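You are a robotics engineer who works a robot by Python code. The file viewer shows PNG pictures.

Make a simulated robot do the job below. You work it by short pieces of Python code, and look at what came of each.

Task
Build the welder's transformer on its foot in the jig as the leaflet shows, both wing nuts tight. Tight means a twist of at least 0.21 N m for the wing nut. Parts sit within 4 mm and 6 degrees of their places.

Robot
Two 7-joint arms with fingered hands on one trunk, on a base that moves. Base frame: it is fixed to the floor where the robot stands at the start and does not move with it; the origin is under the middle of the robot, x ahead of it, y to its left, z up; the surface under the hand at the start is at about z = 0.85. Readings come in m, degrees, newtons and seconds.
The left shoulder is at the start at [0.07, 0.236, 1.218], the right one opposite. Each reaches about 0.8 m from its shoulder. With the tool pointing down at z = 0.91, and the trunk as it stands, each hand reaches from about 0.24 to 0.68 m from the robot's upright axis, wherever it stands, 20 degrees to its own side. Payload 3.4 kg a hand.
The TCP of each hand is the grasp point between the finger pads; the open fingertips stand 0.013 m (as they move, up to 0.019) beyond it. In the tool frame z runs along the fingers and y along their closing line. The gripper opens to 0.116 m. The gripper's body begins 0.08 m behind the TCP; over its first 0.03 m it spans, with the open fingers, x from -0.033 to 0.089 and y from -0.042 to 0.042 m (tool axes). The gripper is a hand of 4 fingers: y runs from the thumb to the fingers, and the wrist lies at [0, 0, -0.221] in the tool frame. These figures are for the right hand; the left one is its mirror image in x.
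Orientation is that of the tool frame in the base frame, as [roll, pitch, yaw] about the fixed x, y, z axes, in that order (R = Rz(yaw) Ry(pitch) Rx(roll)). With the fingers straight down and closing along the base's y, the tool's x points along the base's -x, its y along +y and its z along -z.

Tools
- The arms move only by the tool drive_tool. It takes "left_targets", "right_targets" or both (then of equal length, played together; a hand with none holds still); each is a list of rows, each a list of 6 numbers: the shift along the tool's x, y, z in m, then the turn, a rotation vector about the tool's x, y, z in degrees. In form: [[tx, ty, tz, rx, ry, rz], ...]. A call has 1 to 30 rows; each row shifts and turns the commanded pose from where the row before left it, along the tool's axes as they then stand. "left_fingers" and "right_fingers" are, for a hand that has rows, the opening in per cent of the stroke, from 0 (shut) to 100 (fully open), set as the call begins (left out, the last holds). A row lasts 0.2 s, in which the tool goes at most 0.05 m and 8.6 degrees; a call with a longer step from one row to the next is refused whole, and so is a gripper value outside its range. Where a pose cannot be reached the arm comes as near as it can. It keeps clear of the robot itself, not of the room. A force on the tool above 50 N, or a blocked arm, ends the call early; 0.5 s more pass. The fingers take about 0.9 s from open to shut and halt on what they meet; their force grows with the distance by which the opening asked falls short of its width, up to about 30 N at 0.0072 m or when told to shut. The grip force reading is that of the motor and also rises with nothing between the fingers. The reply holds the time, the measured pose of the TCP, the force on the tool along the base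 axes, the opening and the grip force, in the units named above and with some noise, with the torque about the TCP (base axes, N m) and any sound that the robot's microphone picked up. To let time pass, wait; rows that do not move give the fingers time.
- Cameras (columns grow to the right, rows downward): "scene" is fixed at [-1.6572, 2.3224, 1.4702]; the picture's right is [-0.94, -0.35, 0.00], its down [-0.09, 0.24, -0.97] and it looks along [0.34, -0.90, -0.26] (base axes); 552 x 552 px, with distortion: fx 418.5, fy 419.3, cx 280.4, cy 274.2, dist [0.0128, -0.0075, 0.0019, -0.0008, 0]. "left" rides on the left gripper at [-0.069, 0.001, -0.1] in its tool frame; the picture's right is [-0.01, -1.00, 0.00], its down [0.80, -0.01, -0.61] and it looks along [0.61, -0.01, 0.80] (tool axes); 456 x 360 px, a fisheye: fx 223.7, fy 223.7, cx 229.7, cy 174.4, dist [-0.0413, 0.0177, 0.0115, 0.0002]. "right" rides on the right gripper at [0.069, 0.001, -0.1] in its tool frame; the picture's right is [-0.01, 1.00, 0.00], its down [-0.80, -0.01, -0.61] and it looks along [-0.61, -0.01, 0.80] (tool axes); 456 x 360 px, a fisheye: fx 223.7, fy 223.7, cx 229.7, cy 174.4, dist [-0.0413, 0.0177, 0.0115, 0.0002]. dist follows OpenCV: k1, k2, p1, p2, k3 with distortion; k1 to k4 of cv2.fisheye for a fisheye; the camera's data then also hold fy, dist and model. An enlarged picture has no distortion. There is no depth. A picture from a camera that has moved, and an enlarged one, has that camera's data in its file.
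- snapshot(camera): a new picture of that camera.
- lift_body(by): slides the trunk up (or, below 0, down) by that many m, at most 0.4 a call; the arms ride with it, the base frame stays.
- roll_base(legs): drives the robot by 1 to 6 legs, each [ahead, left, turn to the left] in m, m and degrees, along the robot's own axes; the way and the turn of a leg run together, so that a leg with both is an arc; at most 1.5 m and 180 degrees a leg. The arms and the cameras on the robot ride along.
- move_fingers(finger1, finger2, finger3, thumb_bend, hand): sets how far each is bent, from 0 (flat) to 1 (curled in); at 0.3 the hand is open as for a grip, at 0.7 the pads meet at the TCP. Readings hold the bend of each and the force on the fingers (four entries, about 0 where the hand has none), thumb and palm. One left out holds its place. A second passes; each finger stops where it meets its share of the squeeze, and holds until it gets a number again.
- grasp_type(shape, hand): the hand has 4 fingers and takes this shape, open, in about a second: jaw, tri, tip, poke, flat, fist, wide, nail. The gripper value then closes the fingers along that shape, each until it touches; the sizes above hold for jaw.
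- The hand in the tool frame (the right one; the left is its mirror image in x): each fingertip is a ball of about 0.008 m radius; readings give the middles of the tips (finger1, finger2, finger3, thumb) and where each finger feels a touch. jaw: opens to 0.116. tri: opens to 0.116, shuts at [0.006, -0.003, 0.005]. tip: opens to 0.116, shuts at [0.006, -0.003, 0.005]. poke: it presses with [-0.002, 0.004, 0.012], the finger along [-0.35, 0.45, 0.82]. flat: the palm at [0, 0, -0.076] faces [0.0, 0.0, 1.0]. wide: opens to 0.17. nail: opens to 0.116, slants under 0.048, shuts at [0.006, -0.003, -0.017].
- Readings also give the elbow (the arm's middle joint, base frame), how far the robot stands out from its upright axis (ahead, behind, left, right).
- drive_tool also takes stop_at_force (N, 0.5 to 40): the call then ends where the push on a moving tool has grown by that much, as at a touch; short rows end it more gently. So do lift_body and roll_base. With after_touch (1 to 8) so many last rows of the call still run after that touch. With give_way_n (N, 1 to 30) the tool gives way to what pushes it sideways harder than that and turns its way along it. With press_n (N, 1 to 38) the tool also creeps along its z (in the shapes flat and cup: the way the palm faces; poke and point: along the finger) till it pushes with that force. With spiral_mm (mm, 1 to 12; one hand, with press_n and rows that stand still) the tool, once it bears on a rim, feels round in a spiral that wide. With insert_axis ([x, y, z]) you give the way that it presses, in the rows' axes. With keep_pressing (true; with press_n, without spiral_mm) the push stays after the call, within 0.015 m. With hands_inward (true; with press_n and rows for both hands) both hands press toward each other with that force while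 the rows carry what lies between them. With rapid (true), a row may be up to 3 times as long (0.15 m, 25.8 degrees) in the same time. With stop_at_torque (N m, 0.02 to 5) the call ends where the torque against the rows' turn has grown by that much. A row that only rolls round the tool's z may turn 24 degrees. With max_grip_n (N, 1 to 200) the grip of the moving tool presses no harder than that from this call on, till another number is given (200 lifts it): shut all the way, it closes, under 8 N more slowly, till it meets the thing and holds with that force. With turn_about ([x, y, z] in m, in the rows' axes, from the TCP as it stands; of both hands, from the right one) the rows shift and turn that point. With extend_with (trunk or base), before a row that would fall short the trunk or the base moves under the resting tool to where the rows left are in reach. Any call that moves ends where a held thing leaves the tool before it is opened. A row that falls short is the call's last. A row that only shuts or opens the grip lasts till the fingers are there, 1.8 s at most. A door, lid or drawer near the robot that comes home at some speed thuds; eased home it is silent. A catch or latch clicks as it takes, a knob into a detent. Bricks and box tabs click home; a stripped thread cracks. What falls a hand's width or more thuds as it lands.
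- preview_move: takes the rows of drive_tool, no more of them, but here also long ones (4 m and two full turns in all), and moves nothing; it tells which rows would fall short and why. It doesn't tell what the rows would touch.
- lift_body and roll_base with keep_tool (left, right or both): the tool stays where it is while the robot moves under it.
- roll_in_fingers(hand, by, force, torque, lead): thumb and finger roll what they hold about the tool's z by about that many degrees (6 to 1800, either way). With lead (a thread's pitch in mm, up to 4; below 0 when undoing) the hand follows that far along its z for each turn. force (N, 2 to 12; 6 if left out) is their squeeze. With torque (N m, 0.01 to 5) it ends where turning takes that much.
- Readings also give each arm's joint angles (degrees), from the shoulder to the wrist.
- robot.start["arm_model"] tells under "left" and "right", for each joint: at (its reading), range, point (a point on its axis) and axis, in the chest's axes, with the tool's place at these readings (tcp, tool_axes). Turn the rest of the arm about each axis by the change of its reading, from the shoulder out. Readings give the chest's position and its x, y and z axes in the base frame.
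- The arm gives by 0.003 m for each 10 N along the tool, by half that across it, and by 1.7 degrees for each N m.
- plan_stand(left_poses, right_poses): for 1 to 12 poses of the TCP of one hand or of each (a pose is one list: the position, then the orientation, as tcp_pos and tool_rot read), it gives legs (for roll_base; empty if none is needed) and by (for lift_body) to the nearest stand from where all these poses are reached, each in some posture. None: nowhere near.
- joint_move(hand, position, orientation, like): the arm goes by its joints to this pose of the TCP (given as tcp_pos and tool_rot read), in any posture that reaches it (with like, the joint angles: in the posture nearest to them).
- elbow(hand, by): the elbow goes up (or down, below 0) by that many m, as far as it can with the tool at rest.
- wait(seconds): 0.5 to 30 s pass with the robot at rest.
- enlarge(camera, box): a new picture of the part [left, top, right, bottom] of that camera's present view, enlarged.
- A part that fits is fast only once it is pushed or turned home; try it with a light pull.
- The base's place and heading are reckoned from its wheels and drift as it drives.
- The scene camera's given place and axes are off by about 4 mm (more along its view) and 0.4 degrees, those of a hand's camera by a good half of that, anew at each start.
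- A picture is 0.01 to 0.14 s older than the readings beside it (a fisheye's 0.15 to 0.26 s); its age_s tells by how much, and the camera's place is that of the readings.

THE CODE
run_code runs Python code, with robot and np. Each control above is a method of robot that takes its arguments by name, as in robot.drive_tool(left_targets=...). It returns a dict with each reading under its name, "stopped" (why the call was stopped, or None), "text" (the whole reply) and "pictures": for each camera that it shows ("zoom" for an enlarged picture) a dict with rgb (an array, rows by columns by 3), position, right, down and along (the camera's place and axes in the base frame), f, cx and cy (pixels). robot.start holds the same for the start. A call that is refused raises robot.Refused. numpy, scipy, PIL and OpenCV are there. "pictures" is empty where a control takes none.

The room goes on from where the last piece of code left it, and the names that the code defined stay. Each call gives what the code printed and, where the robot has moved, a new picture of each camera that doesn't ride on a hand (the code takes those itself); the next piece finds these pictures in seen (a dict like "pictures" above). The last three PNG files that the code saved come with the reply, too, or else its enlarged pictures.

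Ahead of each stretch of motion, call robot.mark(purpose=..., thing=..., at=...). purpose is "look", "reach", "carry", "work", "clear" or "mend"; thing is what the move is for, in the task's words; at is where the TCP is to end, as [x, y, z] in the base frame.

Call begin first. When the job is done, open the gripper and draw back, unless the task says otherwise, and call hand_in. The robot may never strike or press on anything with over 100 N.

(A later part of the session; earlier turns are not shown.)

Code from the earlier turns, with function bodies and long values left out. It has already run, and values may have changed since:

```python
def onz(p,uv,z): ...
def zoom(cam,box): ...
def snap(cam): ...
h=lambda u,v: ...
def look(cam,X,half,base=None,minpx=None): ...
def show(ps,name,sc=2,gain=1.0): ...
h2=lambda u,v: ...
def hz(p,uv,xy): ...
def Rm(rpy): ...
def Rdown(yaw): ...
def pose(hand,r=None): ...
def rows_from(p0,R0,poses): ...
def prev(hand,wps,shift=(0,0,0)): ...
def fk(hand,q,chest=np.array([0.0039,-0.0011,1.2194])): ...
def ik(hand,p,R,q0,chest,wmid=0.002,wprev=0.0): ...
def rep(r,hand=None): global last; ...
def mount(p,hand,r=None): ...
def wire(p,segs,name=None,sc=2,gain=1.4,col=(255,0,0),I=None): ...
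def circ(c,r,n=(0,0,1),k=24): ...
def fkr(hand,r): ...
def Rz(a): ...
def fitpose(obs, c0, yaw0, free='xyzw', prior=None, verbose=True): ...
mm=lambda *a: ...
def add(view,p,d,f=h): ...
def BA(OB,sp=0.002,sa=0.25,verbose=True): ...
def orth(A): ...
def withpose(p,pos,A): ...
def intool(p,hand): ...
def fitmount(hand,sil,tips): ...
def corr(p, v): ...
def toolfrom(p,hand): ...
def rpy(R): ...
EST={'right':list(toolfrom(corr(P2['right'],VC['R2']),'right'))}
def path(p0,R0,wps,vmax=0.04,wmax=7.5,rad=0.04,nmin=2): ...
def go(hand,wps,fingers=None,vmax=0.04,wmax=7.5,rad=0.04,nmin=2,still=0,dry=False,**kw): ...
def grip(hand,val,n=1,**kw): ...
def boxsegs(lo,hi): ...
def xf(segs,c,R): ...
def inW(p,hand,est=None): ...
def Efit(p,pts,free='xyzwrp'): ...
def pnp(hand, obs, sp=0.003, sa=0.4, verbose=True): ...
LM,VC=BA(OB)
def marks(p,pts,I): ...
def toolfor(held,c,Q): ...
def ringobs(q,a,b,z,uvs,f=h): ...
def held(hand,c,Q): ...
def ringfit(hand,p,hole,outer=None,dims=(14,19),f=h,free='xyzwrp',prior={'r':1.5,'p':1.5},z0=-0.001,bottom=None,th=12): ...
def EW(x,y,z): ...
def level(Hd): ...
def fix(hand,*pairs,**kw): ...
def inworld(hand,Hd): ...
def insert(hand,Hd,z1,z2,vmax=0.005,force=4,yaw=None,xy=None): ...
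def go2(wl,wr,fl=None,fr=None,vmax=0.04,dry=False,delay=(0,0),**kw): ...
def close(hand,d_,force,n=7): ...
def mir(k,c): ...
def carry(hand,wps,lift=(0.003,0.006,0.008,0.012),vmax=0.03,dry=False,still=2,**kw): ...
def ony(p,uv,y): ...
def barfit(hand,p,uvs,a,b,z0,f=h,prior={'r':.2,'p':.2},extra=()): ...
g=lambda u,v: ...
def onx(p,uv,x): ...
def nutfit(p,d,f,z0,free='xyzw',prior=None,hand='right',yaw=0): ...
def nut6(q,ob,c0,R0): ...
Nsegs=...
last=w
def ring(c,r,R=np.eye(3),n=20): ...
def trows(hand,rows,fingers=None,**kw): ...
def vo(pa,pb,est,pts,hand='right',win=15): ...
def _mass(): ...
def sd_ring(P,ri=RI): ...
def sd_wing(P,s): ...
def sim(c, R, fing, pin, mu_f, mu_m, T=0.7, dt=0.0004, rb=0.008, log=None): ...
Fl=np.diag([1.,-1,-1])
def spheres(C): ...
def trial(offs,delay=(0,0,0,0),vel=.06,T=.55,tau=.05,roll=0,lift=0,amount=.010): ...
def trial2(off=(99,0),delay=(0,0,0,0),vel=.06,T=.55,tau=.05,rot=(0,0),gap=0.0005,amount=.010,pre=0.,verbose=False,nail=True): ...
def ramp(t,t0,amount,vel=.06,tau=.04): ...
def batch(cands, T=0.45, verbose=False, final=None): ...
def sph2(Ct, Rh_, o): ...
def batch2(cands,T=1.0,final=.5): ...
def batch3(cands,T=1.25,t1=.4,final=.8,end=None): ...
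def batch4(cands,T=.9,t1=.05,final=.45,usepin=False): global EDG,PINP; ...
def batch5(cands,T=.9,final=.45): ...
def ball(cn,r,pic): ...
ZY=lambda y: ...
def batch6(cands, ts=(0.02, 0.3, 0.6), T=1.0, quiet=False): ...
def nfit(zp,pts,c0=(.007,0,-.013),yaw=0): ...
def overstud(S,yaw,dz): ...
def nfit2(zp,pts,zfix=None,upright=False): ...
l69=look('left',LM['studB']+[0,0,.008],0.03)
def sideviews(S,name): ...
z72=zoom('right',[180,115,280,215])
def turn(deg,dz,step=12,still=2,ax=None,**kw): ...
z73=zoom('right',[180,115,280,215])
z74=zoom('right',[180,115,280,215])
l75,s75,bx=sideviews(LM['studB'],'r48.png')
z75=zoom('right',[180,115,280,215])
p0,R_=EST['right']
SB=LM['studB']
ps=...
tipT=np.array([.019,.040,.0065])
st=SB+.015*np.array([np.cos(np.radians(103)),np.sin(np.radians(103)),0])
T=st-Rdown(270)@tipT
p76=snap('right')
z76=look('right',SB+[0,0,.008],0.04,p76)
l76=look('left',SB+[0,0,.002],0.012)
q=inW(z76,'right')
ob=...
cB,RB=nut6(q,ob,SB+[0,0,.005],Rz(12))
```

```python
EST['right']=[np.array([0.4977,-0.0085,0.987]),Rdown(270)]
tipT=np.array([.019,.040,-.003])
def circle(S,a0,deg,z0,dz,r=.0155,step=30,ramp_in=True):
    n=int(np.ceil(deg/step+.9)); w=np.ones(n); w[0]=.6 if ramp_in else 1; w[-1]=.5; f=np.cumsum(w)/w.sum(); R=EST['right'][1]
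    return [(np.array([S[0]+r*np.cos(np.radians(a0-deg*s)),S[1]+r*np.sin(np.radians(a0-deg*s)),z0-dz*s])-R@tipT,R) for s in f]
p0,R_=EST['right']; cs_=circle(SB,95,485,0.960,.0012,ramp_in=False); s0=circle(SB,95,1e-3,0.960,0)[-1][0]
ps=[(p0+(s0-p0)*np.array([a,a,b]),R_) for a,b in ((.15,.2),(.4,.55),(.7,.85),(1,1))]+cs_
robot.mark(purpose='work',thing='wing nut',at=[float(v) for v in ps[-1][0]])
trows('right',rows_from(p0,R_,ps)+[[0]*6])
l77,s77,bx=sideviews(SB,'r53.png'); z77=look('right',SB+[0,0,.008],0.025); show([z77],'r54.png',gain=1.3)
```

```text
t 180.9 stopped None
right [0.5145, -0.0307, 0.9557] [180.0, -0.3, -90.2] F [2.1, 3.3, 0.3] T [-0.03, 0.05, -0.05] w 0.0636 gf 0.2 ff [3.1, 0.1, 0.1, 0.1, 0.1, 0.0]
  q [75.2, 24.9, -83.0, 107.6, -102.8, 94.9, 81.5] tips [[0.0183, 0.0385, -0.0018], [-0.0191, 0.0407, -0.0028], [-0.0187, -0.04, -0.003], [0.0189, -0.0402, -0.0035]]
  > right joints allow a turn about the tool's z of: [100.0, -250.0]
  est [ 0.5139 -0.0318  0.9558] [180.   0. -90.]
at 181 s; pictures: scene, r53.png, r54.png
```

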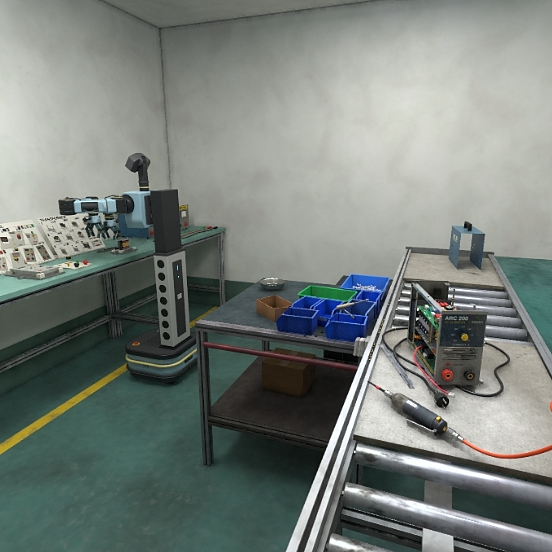

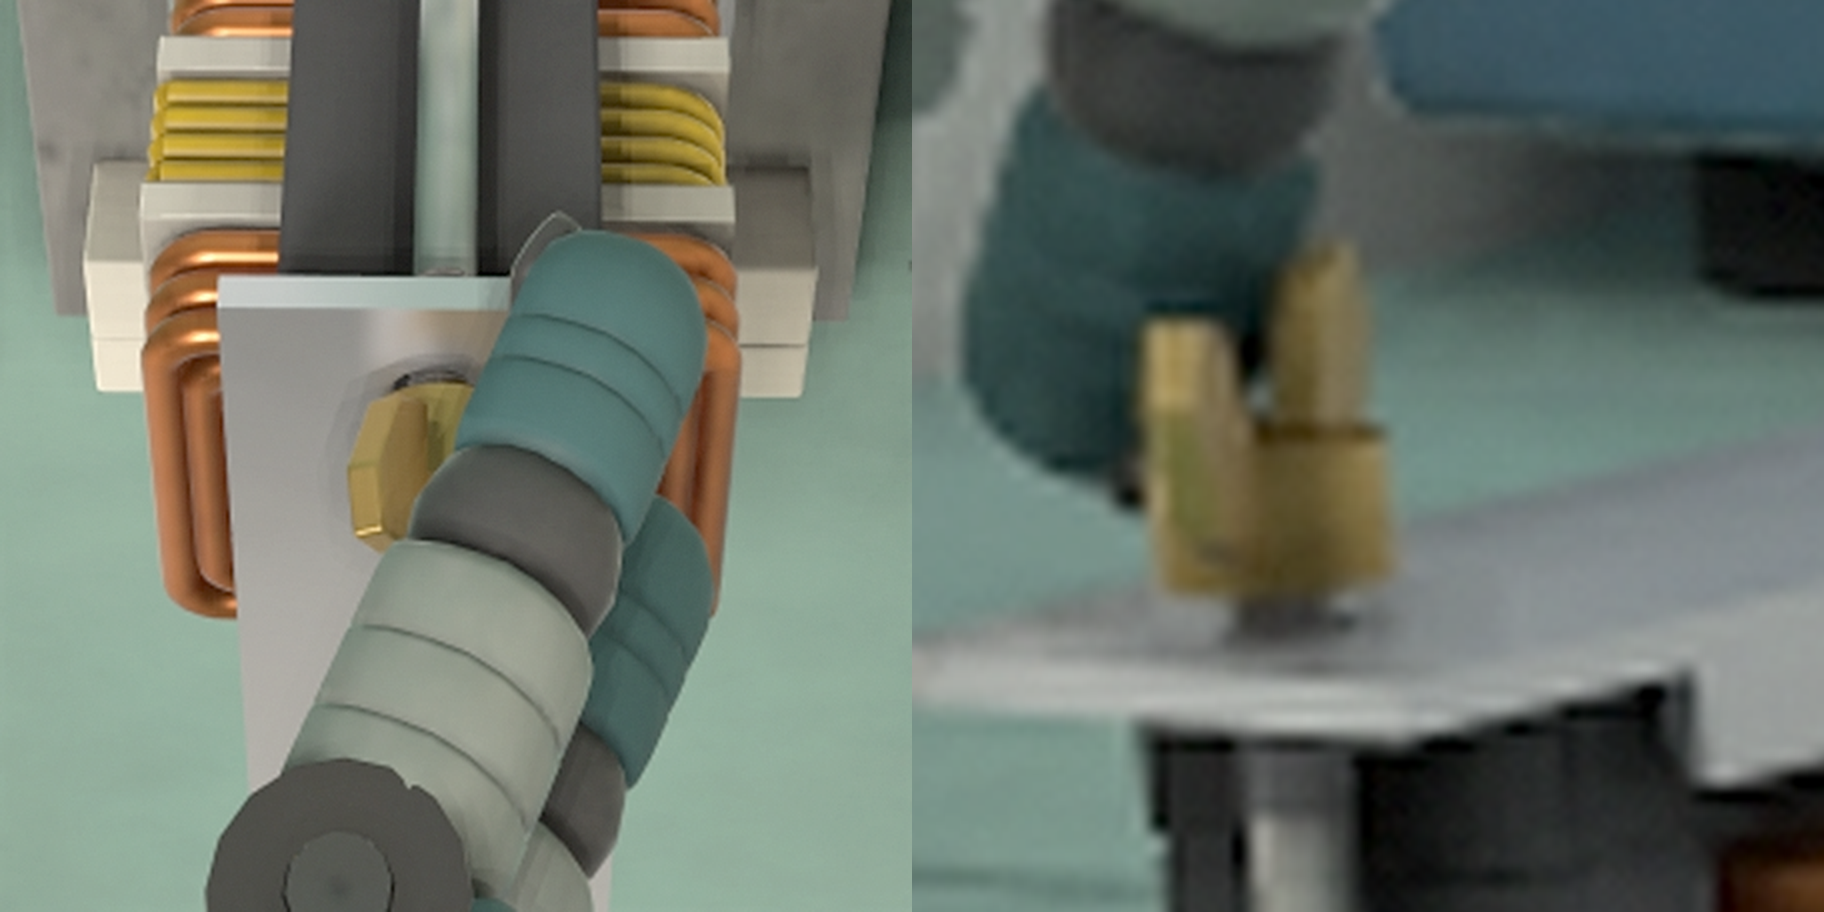

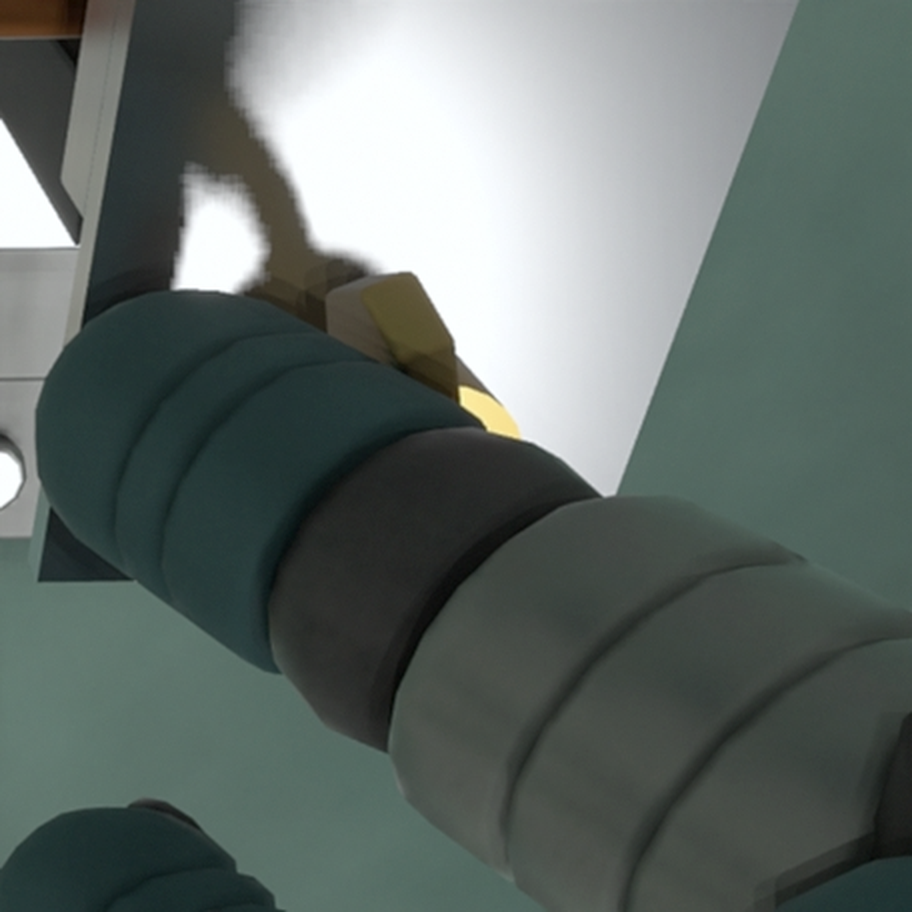

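```python
p0,R_=EST['right']; ps=circle(SB,330,720,0.9588,.002)
robot.mark(purpose='work',thing='wing nut',at=[float(v) for v in ps[-1][0]])
trows('right',rows_from(p0,R_,ps)+[[0]*6])
l78,s78,bx=sideviews(SB,'r55.png'); z78=look('right',SB+[0,0,.008],0.025); show([z78],'r56.png',gain=1.3)
```

```text
t 186.9 stopped None
right [0.5139, -0.0295, 0.9537] [180.0, -0.3, -90.2] F [2.2, 2.6, 1.3] T [-0.04, 0.1, -0.07] w 0.0636 gf 0.1 ff [3.7, 0.1, 0.0, 0.1, 0.1, 0.1]
  q [74.8, 24.8, -83.0, 107.4, -103.2, 94.8, 81.4] tips [[0.0183, 0.0385, -0.0018], [-0.0191, 0.0407, -0.0028], [-0.0187, -0.04, -0.003], [0.0189, -0.0402, -0.0035]]
  > right joints allow a turn about the tool's z of: [100.0, -250.0]
  est [ 0.5139 -0.0318  0.9538] [180.   0. -90.]
at 187 s; pictures: scene, r55.png, r56.png
```

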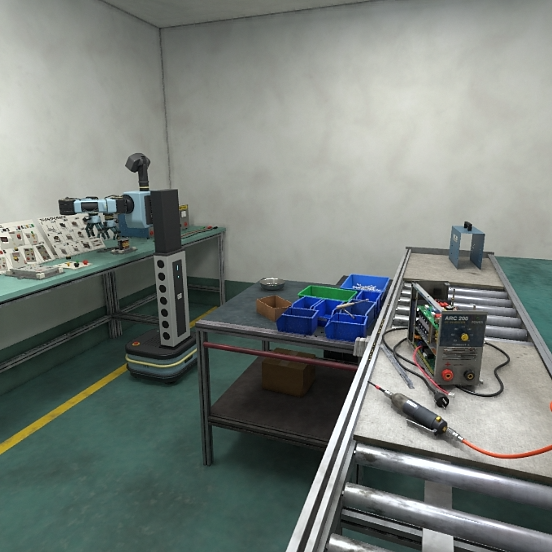

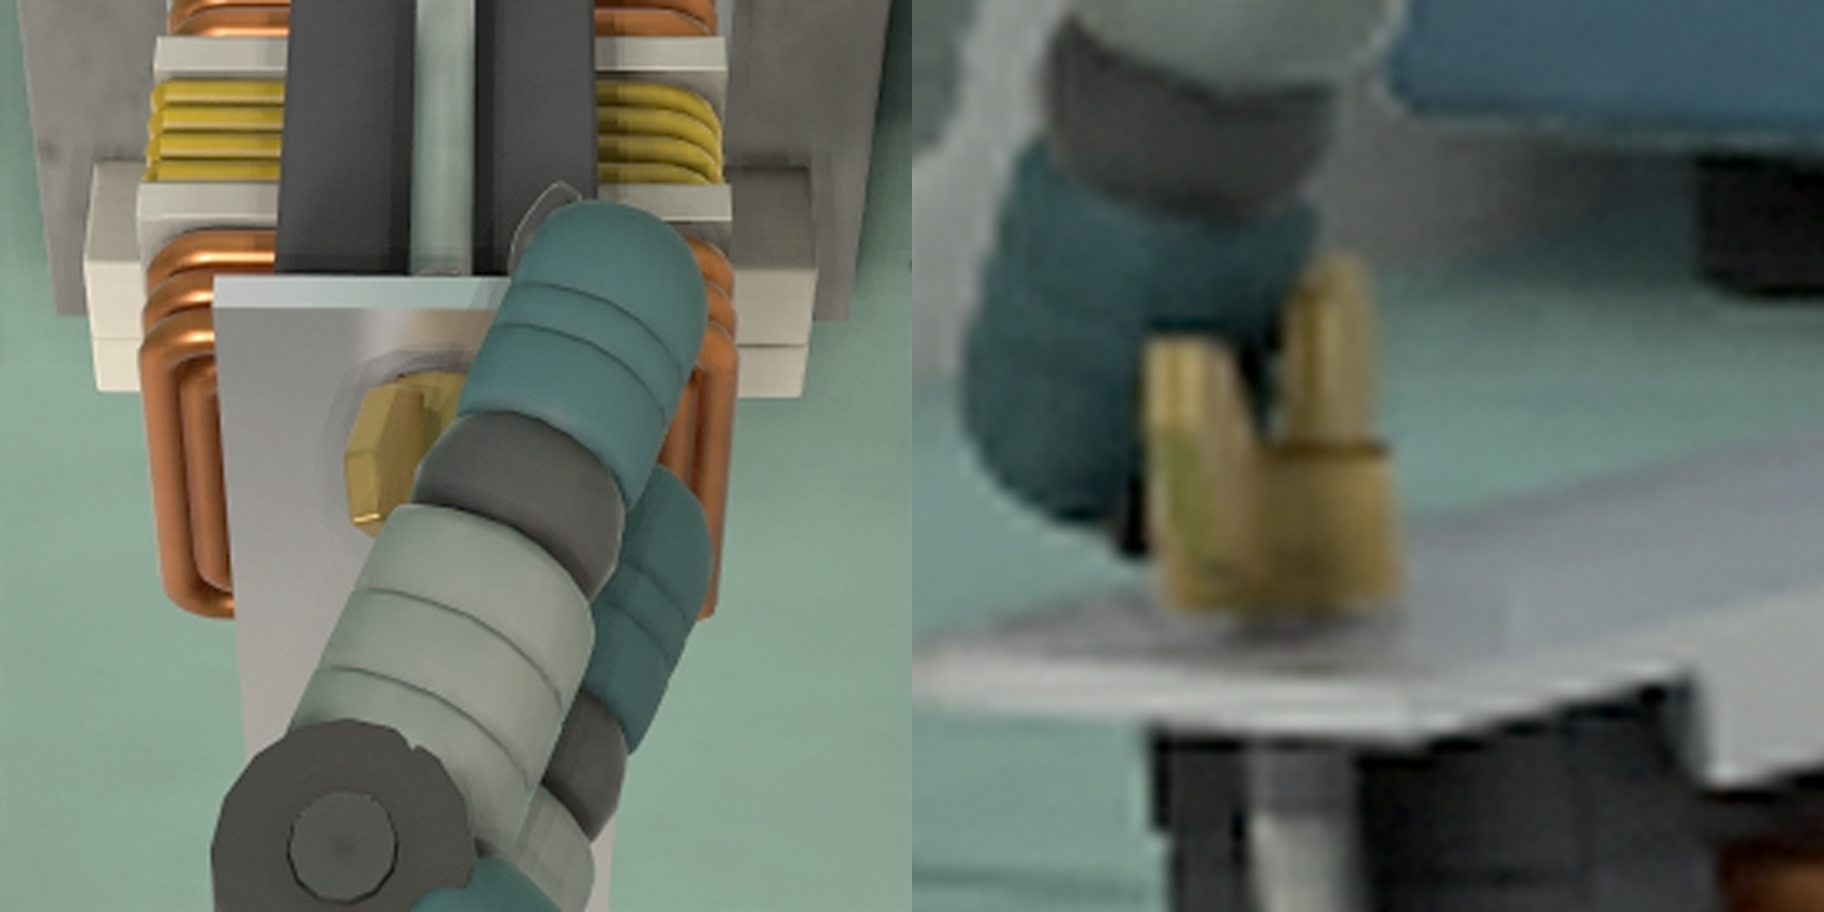

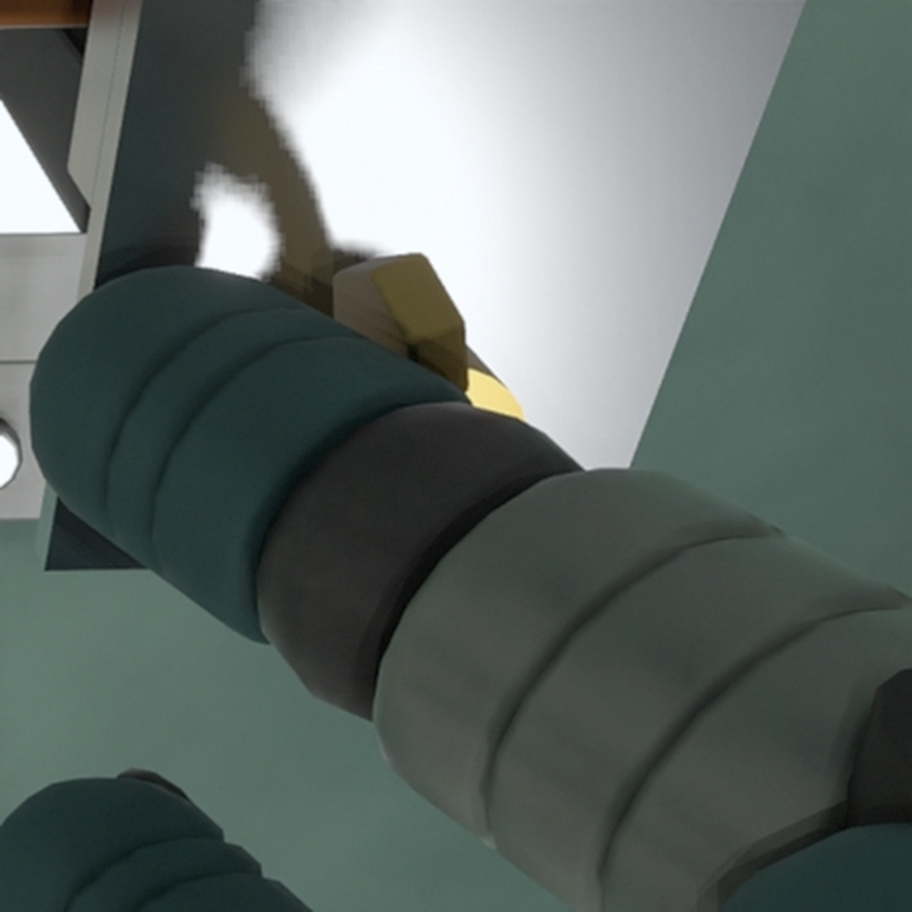

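```python
p0,R_=EST['right']; ps=circle(SB,330,150,0.9572,.0003)
robot.mark(purpose='work',thing='wing nut',at=[float(v) for v in ps[-1][0]])
trows('right',rows_from(p0,R_,ps)+[[0]*6]); print(last.get('right_touch'))
l79,s79,bx=sideviews(SB,'r57.png'); z79=look('right',SB+[0,0,.008],0.025); show([z79],'r58.png',gain=1.3)
```

```text
t 189.2 stopped None
right [0.4816, -0.0241, 0.9528] [-179.9, -0.2, -89.9] F [-2.4, 0.4, -0.5] T [0.03, -0.05, -0.04] w 0.0636 gf 0.0 ff [2.8, 0.0, 0.0, 0.1, 0.0, 0.1]
  q [74.0, 24.6, -83.7, 112.8, -103.9, 95.4, 86.8] tips [[0.0184, 0.044, -0.0027], [-0.0191, 0.0407, -0.0028], [-0.0187, -0.04, -0.003], [0.0189, -0.0402, -0.0035]]
  > right joints allow a turn about the tool's z of: [90.0, -260.0]
  est [ 0.485  -0.024   0.9539] [180.   0. -90.]
[[0.0189, 0.0389, -0.0055], None, None, None]
at 189 s; pictures: scene, r57.png, r58.png
```

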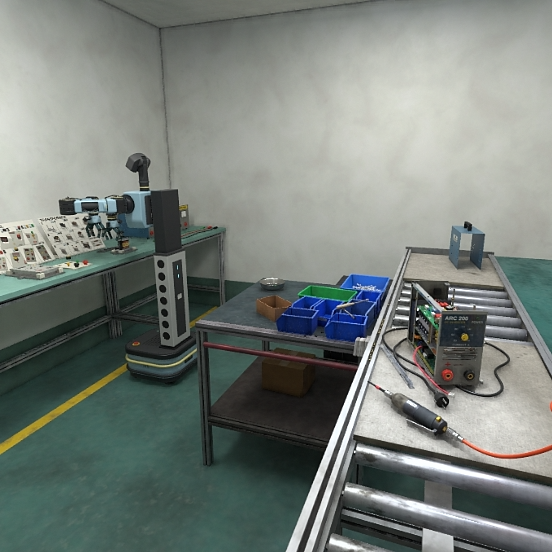

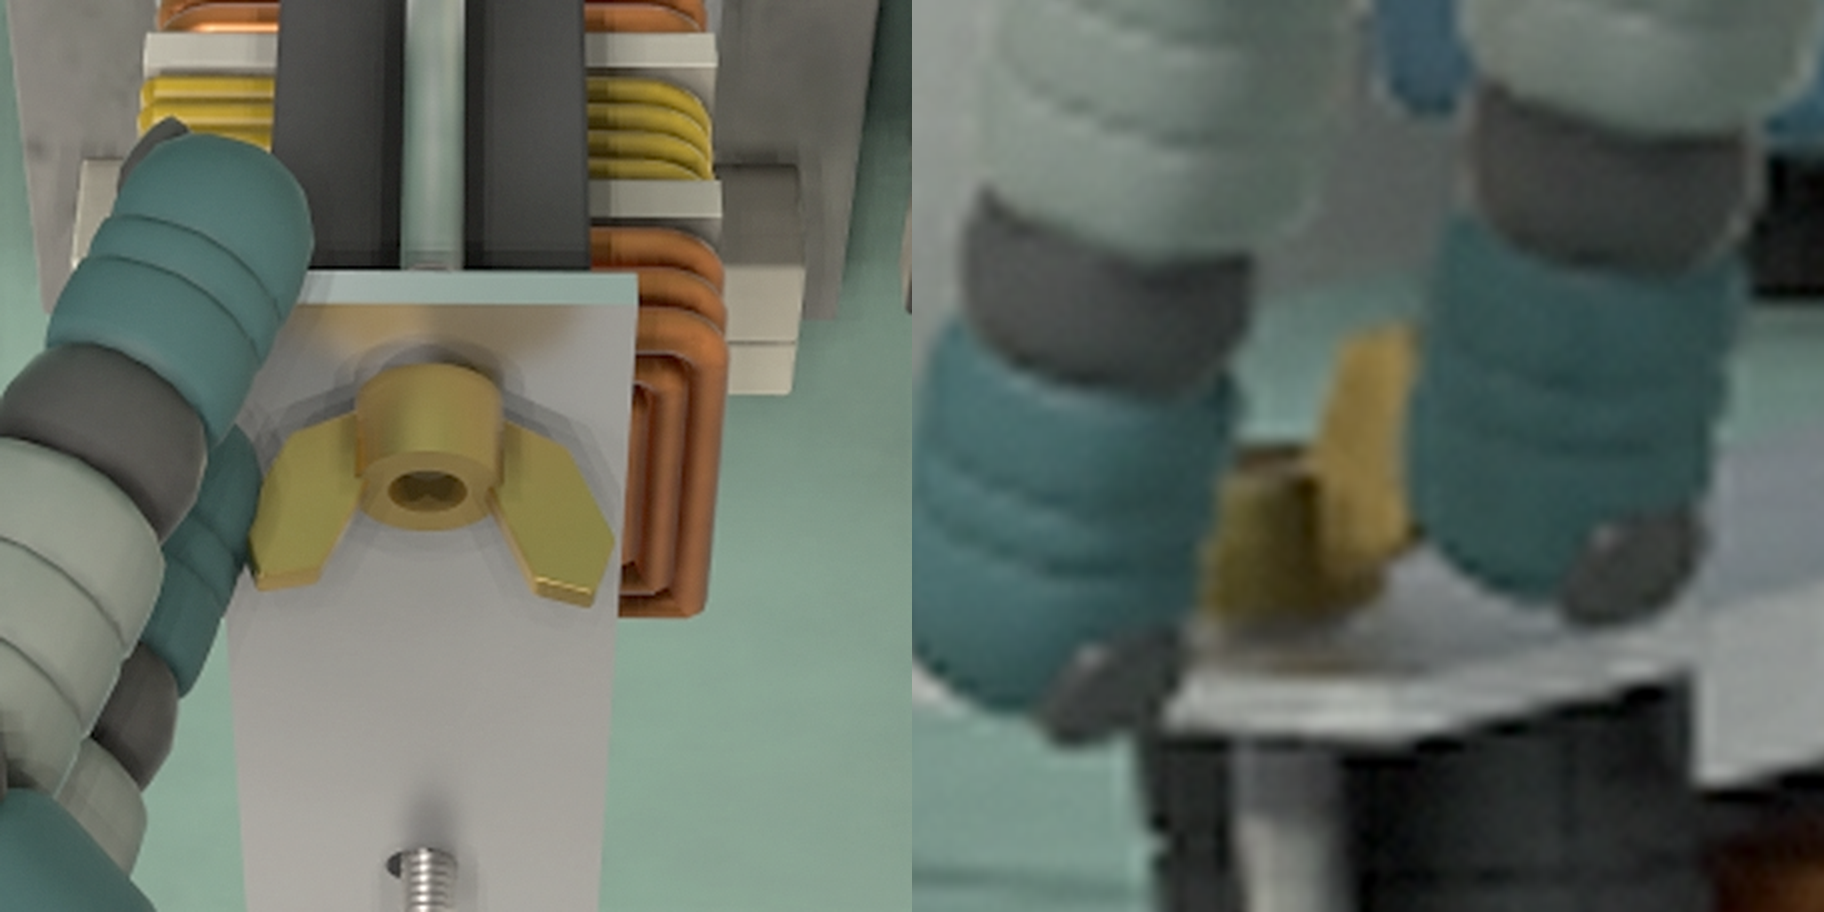

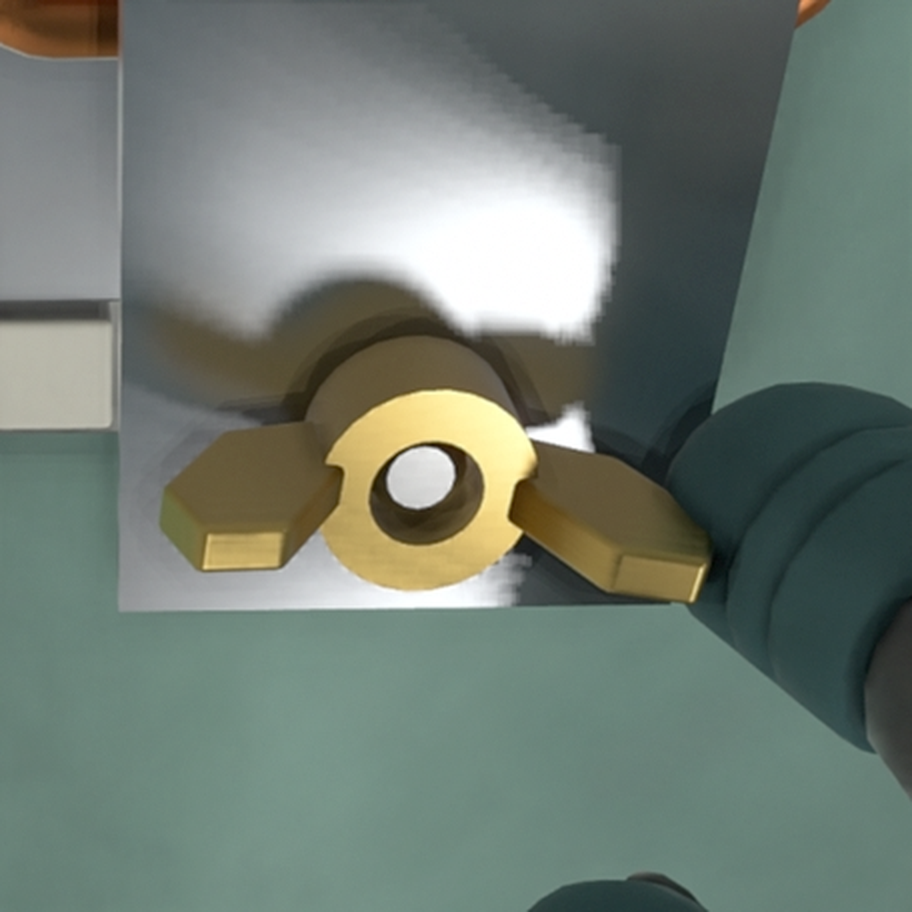

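```python
def tipat(S,a,r,z): 
    R=EST['right'][1]; return (np.array([S[0]+r*np.cos(np.radians(a)),S[1]+r*np.sin(np.radians(a)),z])-R@tipT,R)
def rad(a): return .0130+.0012*np.cos(np.radians(a))
p0,R_=EST['right']
ps=[tipat(SB,200,.0165,.958),tipat(SB,222,.0145,.959),tipat(SB,226,.0125,.9592)]+[tipat(SB,a,rad(a),.9592-.0005*(226-a)/190) for a in (212,187,159,131,103,75,50,36)]
robot.mark(purpose='work',thing='wing nut',at=[float(v) for v in ps[-1][0]])
trows('right',rows_from(p0,R_,ps)+[[0]*6]); print(last.get('right_touch'))
l80,s80,bx=sideviews(SB,'r59.png'); z80=look('right',SB+[0,0,.008],0.025); show([z80],'r60.png',gain=1.3)
```

```text
t 192.1 stopped None
right [0.5096, -0.0137, 0.9547] [-179.8, -0.2, -90.2] F [-2.0, 2.2, 0.3] T [0.02, 0.01, -0.13] w 0.0636 gf 0.0 ff [2.3, 0.0, 0.0, 0.0, 0.0, 0.0]
  q [74.9, 21.8, -83.0, 105.7, -103.4, 95.0, 82.7] tips [[0.0191, 0.038, -0.0031], [-0.0191, 0.0407, -0.0028], [-0.0187, -0.04, -0.003], [0.0189, -0.0402, -0.0035]]
  > right joints allow a turn about the tool's z of: [100.0, -250.0]
  est [ 0.5118 -0.0158  0.9557] [180.   0. -90.]
[[0.0251, 0.0363, -0.0034], None, None, None]
at 192 s; pictures: scene, r59.png, r60.png
```

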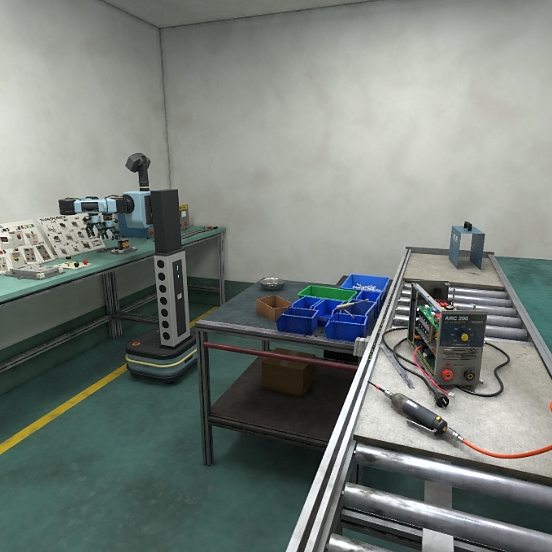

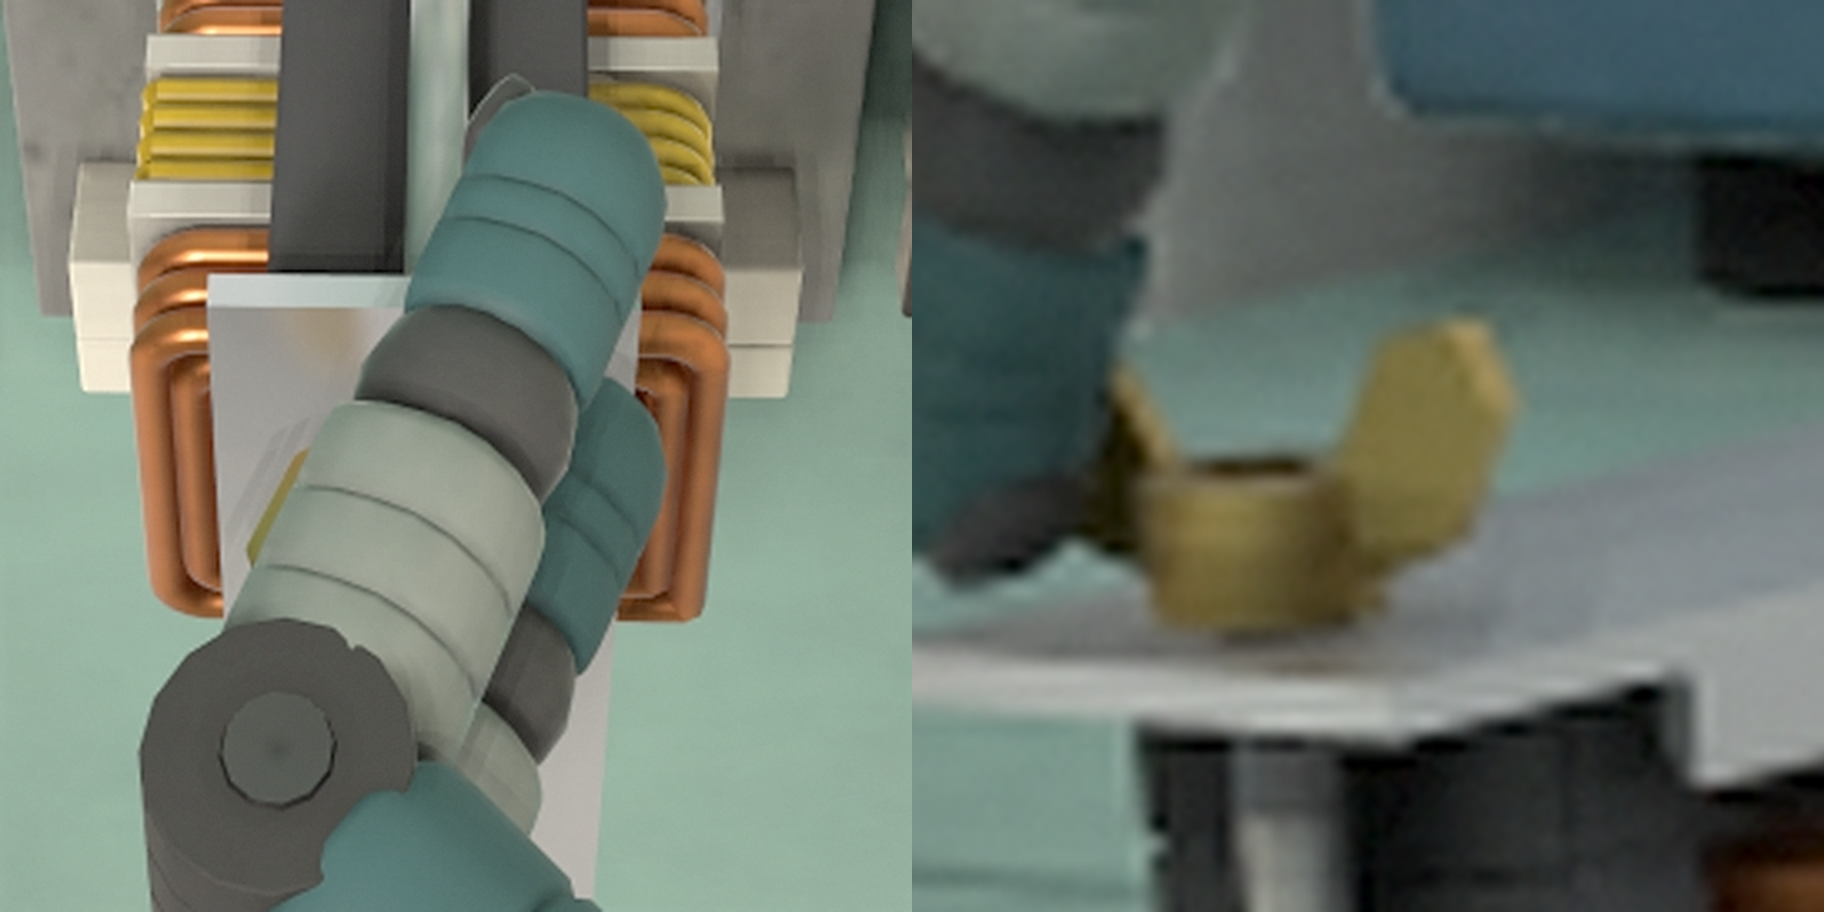

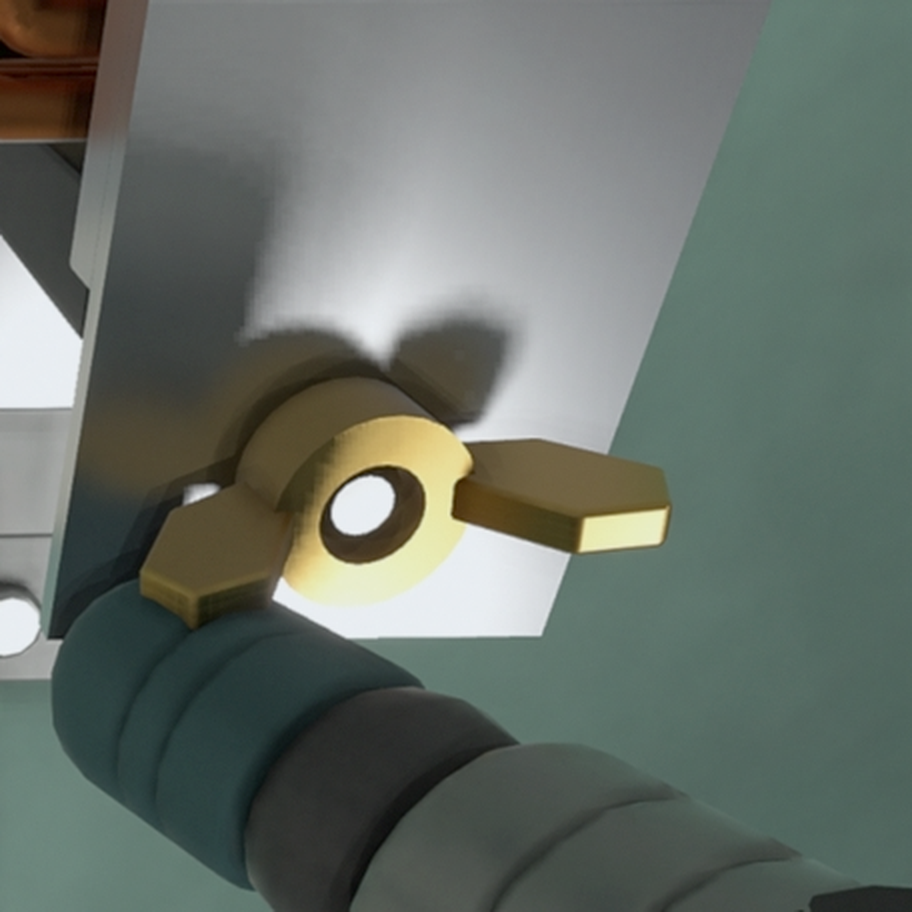

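```python
def rollto(T,yaw,dyaw,up=(),fingers=None,still=1,down=(),step=22):
    # pure roll about a fixed vertical axis that takes the TCP to T
    p0,R_=EST['right']; Q=Rz(dyaw)[:2,:2]; Cc=np.linalg.solve(np.eye(2)-Q,np.array(T[:2])-Q@p0[:2]); ax=R_.T@np.r_[Cc-p0[:2],0]
    n=int(np.ceil(abs(dyaw)/step+.8)); w=np.ones(n); w[0]=.5; w[-1]=.5; w/=w.sum(); dz=p0[2]+sum(up)-sum(down)-T[2]
    rows=[[0,0,-u,0,0,0] for u in up]+[[0,0,dz*a,0,0,-dyaw*a] for a in w]+[[0,0,u,0,0,0] for u in down]+[[0]*6]*still
    r=trows('right',rows,fingers=fingers,turn_about=[float(v) for v in ax])
    if not r['stopped']: EST['right']=[np.array(T,float),Rdown(yaw)]
    return r
PAIR=np.array([.0188,0,-.0175]); T=SB-Rdown(518)@PAIR; T[2]=0.958
robot.mark(purpose='reach',thing='wing nut',at=[float(T[0]),float(T[1]),0.940])
trows('right',[[-.002,0,-.004],[0,0,-.011],[0,0,-.008]])
rollto(T,518,248,fingers=6,still=2)
z81=zoom('right',[180,90,280,190]); l81,s81,bx=sideviews(SB,'r61.png'); show([z81],'r62.png',gain=1.3)
```

```text
t 193.4 stopped None
right [0.5105, -0.014, 0.9761] [-180.0, -0.3, -90.1] F [0.2, 0.6, -0.3] T [0.01, 0.02, 0.06] w 0.0636 gf 0.0 ff [0.0, 0.1, 0.0, 0.0, 0.1, 0.1]
  q [76.9, 21.2, -81.1, 106.0, -101.0, 97.4, 83.1] tips [[0.0193, 0.0391, -0.0034], [-0.0191, 0.0407, -0.0028], [-0.0187, -0.04, -0.003], [0.0189, -0.0402, -0.0035]]
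  > right joints allow a turn about the tool's z of: [90.0, -250.0]
  est [ 0.5118 -0.0138  0.9787] [180.   0. -90.]
Traceback (most recent call last):
  File "code165", line 12, in <module>
    rollto(T,518,248,fingers=6,still=2)
    ~~~~~~^^^^^^^^^^^^^^^^^^^^^^^^^^^^^
  File "code165", line 6, in rollto
    r=trows('right',rows,fingers=fingers,turn_about=[float(v) for v in ax])
  File "code106", line 6, in trows
    r=rep(robot.drive_tool(**a),hand)
          ~~~~~~~~~~~~~~~~^^^^^
Refused: row 1 steps farther than a row can; nothing moved
at 193 s; pictures: scene
```

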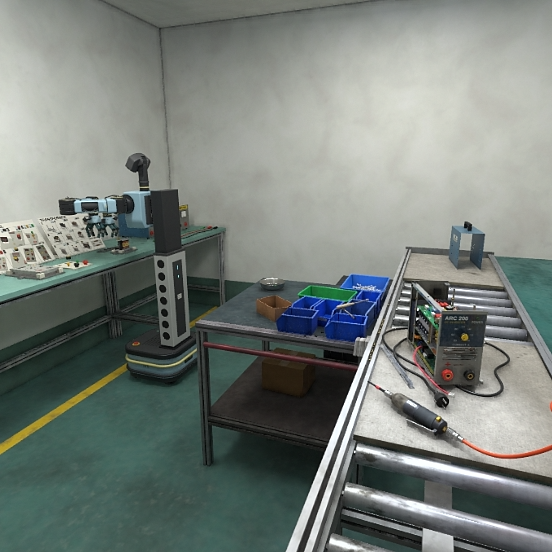

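```python
p0,R_=EST['right']; T=SB-Rdown(518)@PAIR; T[2]=0.958
mid=(p0+T)/2; mid[2]=0.976
go('right',[(mid,394),(T,518)],fingers=6,wmax=20,still=2,rapid=True)
z81=zoom('right',[180,90,280,190]); l81,s81,bx=sideviews(SB,'r61.png'); show([z81],'r62.png',gain=1.3)
a=robot.snapshot(camera='right'); print([k for k in a if k!='pictures'][:12], a.get('right_wrist_torque'))
```

```text
t 196.6 stopped None
right [0.4775, -0.0492, 0.956] [-180.0, 0.1, 158.3] F [0.1, -0.1, -0.9] T [0.01, 0.0, 0.02] w 0.0069 gf 0.0 ff [0.0, 0.1, 0.0, 0.0, 0.0, 0.1]
  q [83.3, 30.7, -91.9, 117.9, -97.7, 87.9, -160.7] tips [[0.0194, 0.0112, -0.017], [-0.0189, 0.0115, -0.0185], [-0.0193, -0.0125, -0.018], [0.0188, -0.0117, -0.0168]]
  > right joints allow a turn about the tool's z of: [340.0, -10.0]
  est [ 0.4779 -0.05    0.958 ] [180.   0. 158.]
['stopped', 'text', 'taken'] None
at 197 s; pictures: scene, r61.png, r62.png
```

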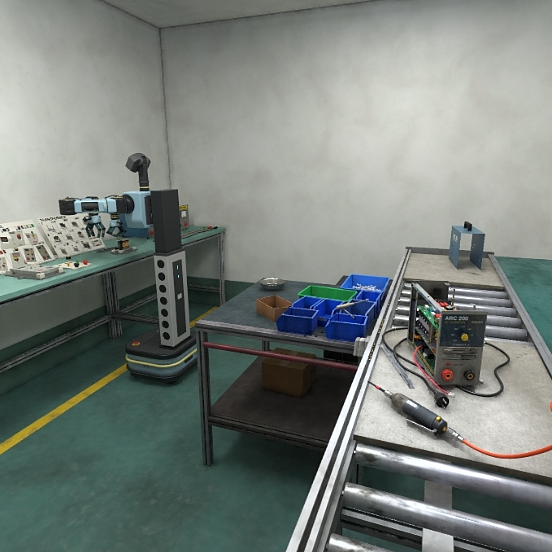

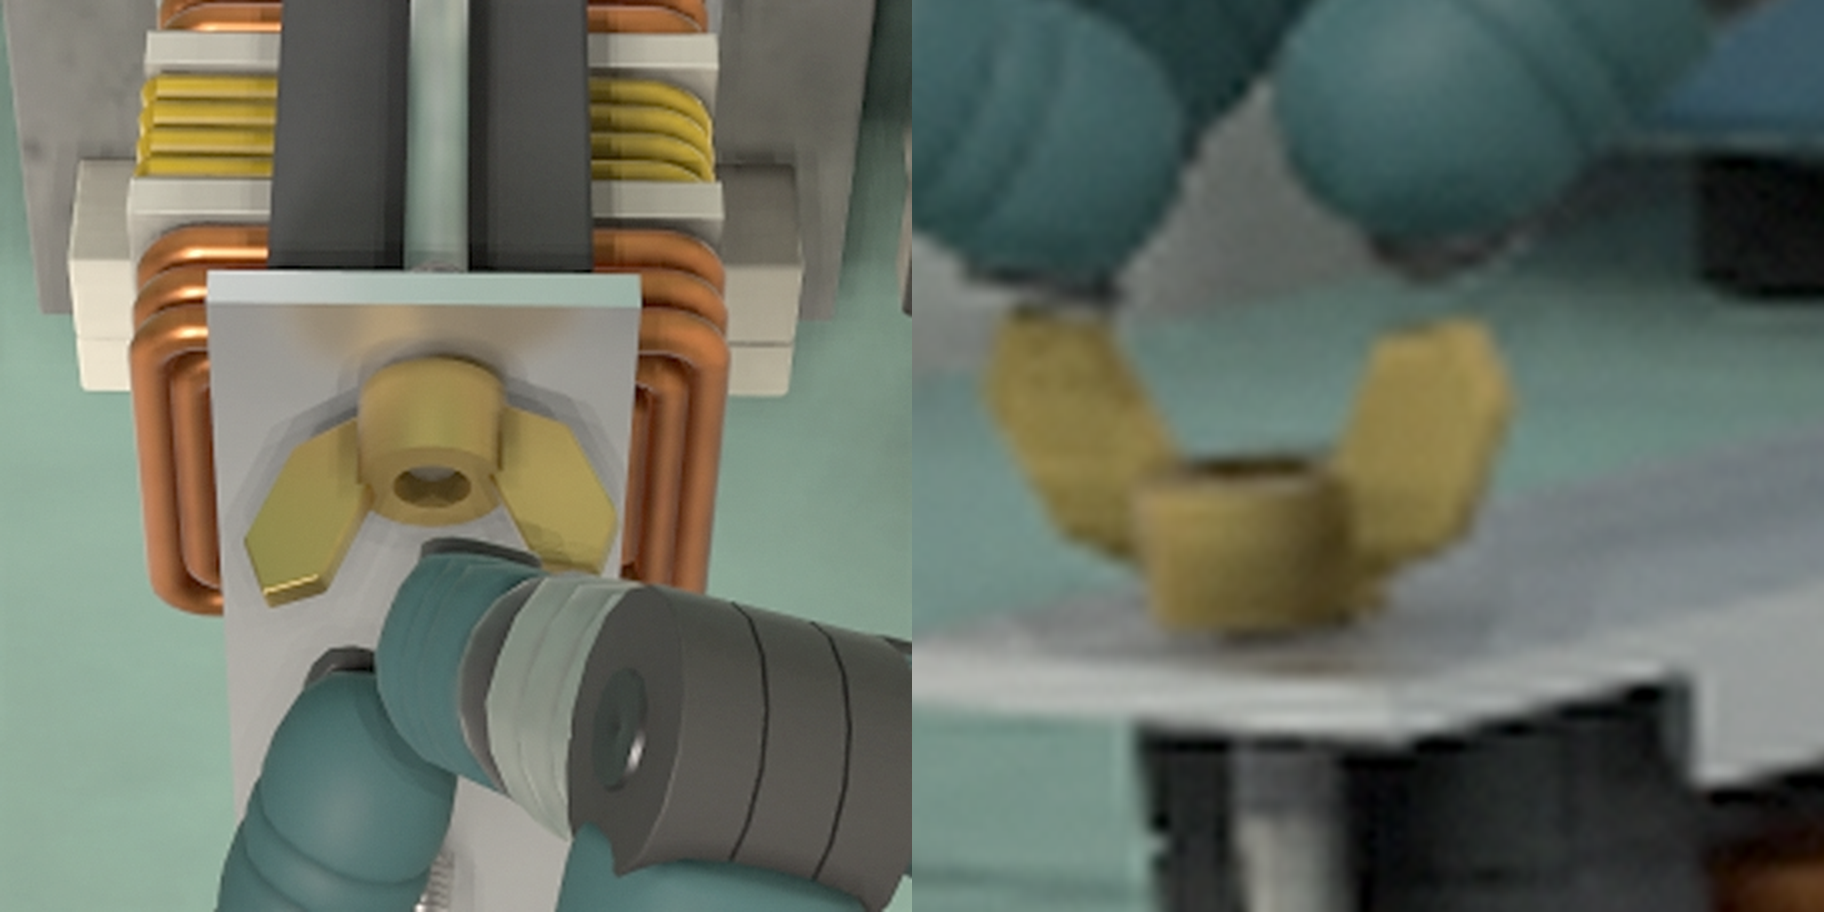

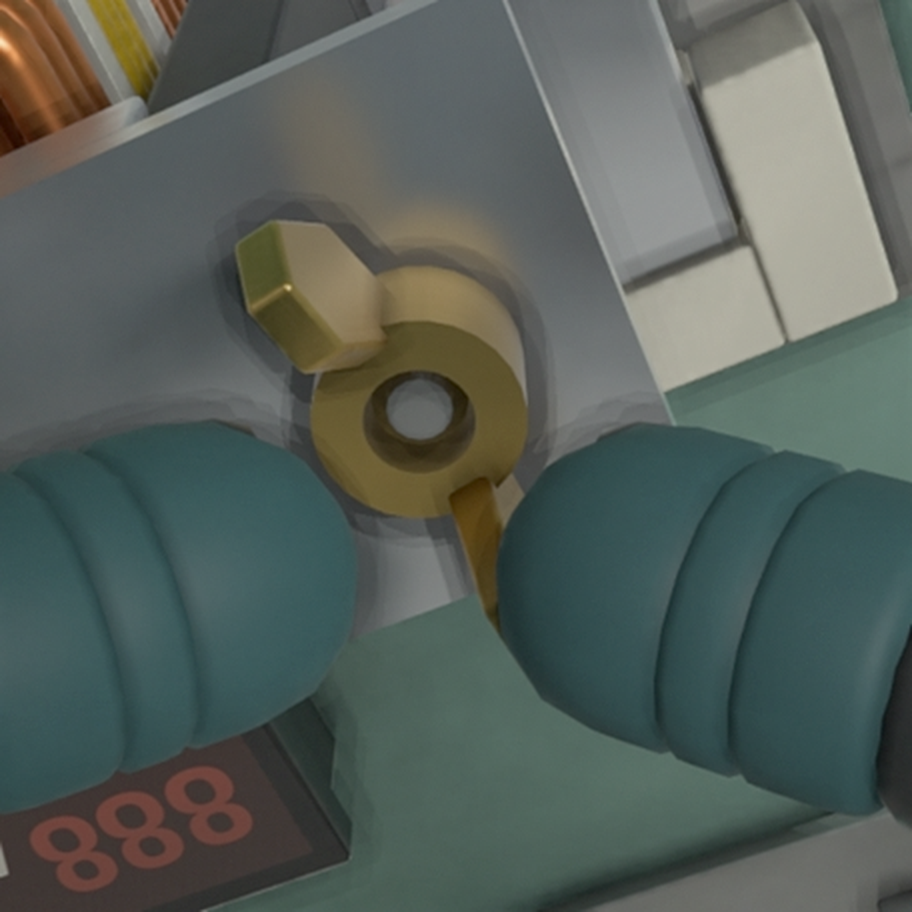

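```python
q=intool(z81,'right')
ob=[((0,0,0),h(419,420)),((13.8,1.5,9.0),h(249,312)),((13.8,-1.5,9.0),h(289,286)),((9,1.5,8.2),h(303,373)),((9,-1.5,8.2),h(341,350)),((15.8,1.5,4.4),h(236,246)),((15.8,-1.5,4.4),h(273,222)),((-5.3,0,0),h(470,489))]
cB,RB=nut6(q,ob,np.array([.019,0,.004]),Fl@Rz(33)); print(cB*1000,RB)
for zz in (.003,.004,.005,.006): print(onz(q,h(419,420),zz)*1000, 1000*np.linalg.norm(onz(q,h(311,420),zz)-onz(q,h(527,420),zz)))
for uv in ((197,585),(657,583)): print(onz(q,h(*uv),-.0172)*1000)
wire(q,xf(Nsegs,cB,RB)+sum([ball(np.array(t),.008,q) for t in [(.0188,.0115,-.0172),(.0188,-.0115,-.0172)]],[]),'r63.png')
```

```text
res [0.14 0.2  0.15 0.24 0.17 0.22 0.27 0.16]
[15.1996 -1.0088  7.6278] [[ 0.8375 -0.5464  0.0113]
 [-0.5455 -0.837  -0.0428]
 [ 0.0329  0.0297 -0.999 ]]
[17.6254 -1.0279  3.    ] 12.847063226041593
[17.1196 -1.0493  4.    ] 12.972794947329318
[16.6138 -1.0707  5.    ] 13.098526668617046
[16.108  -1.0921  6.    ] 13.224258389904774
[ 18.7082 -11.9985 -17.2   ]
[ 18.6687  11.3057 -17.2   ]
at 197 s; pictures: r63.png
```

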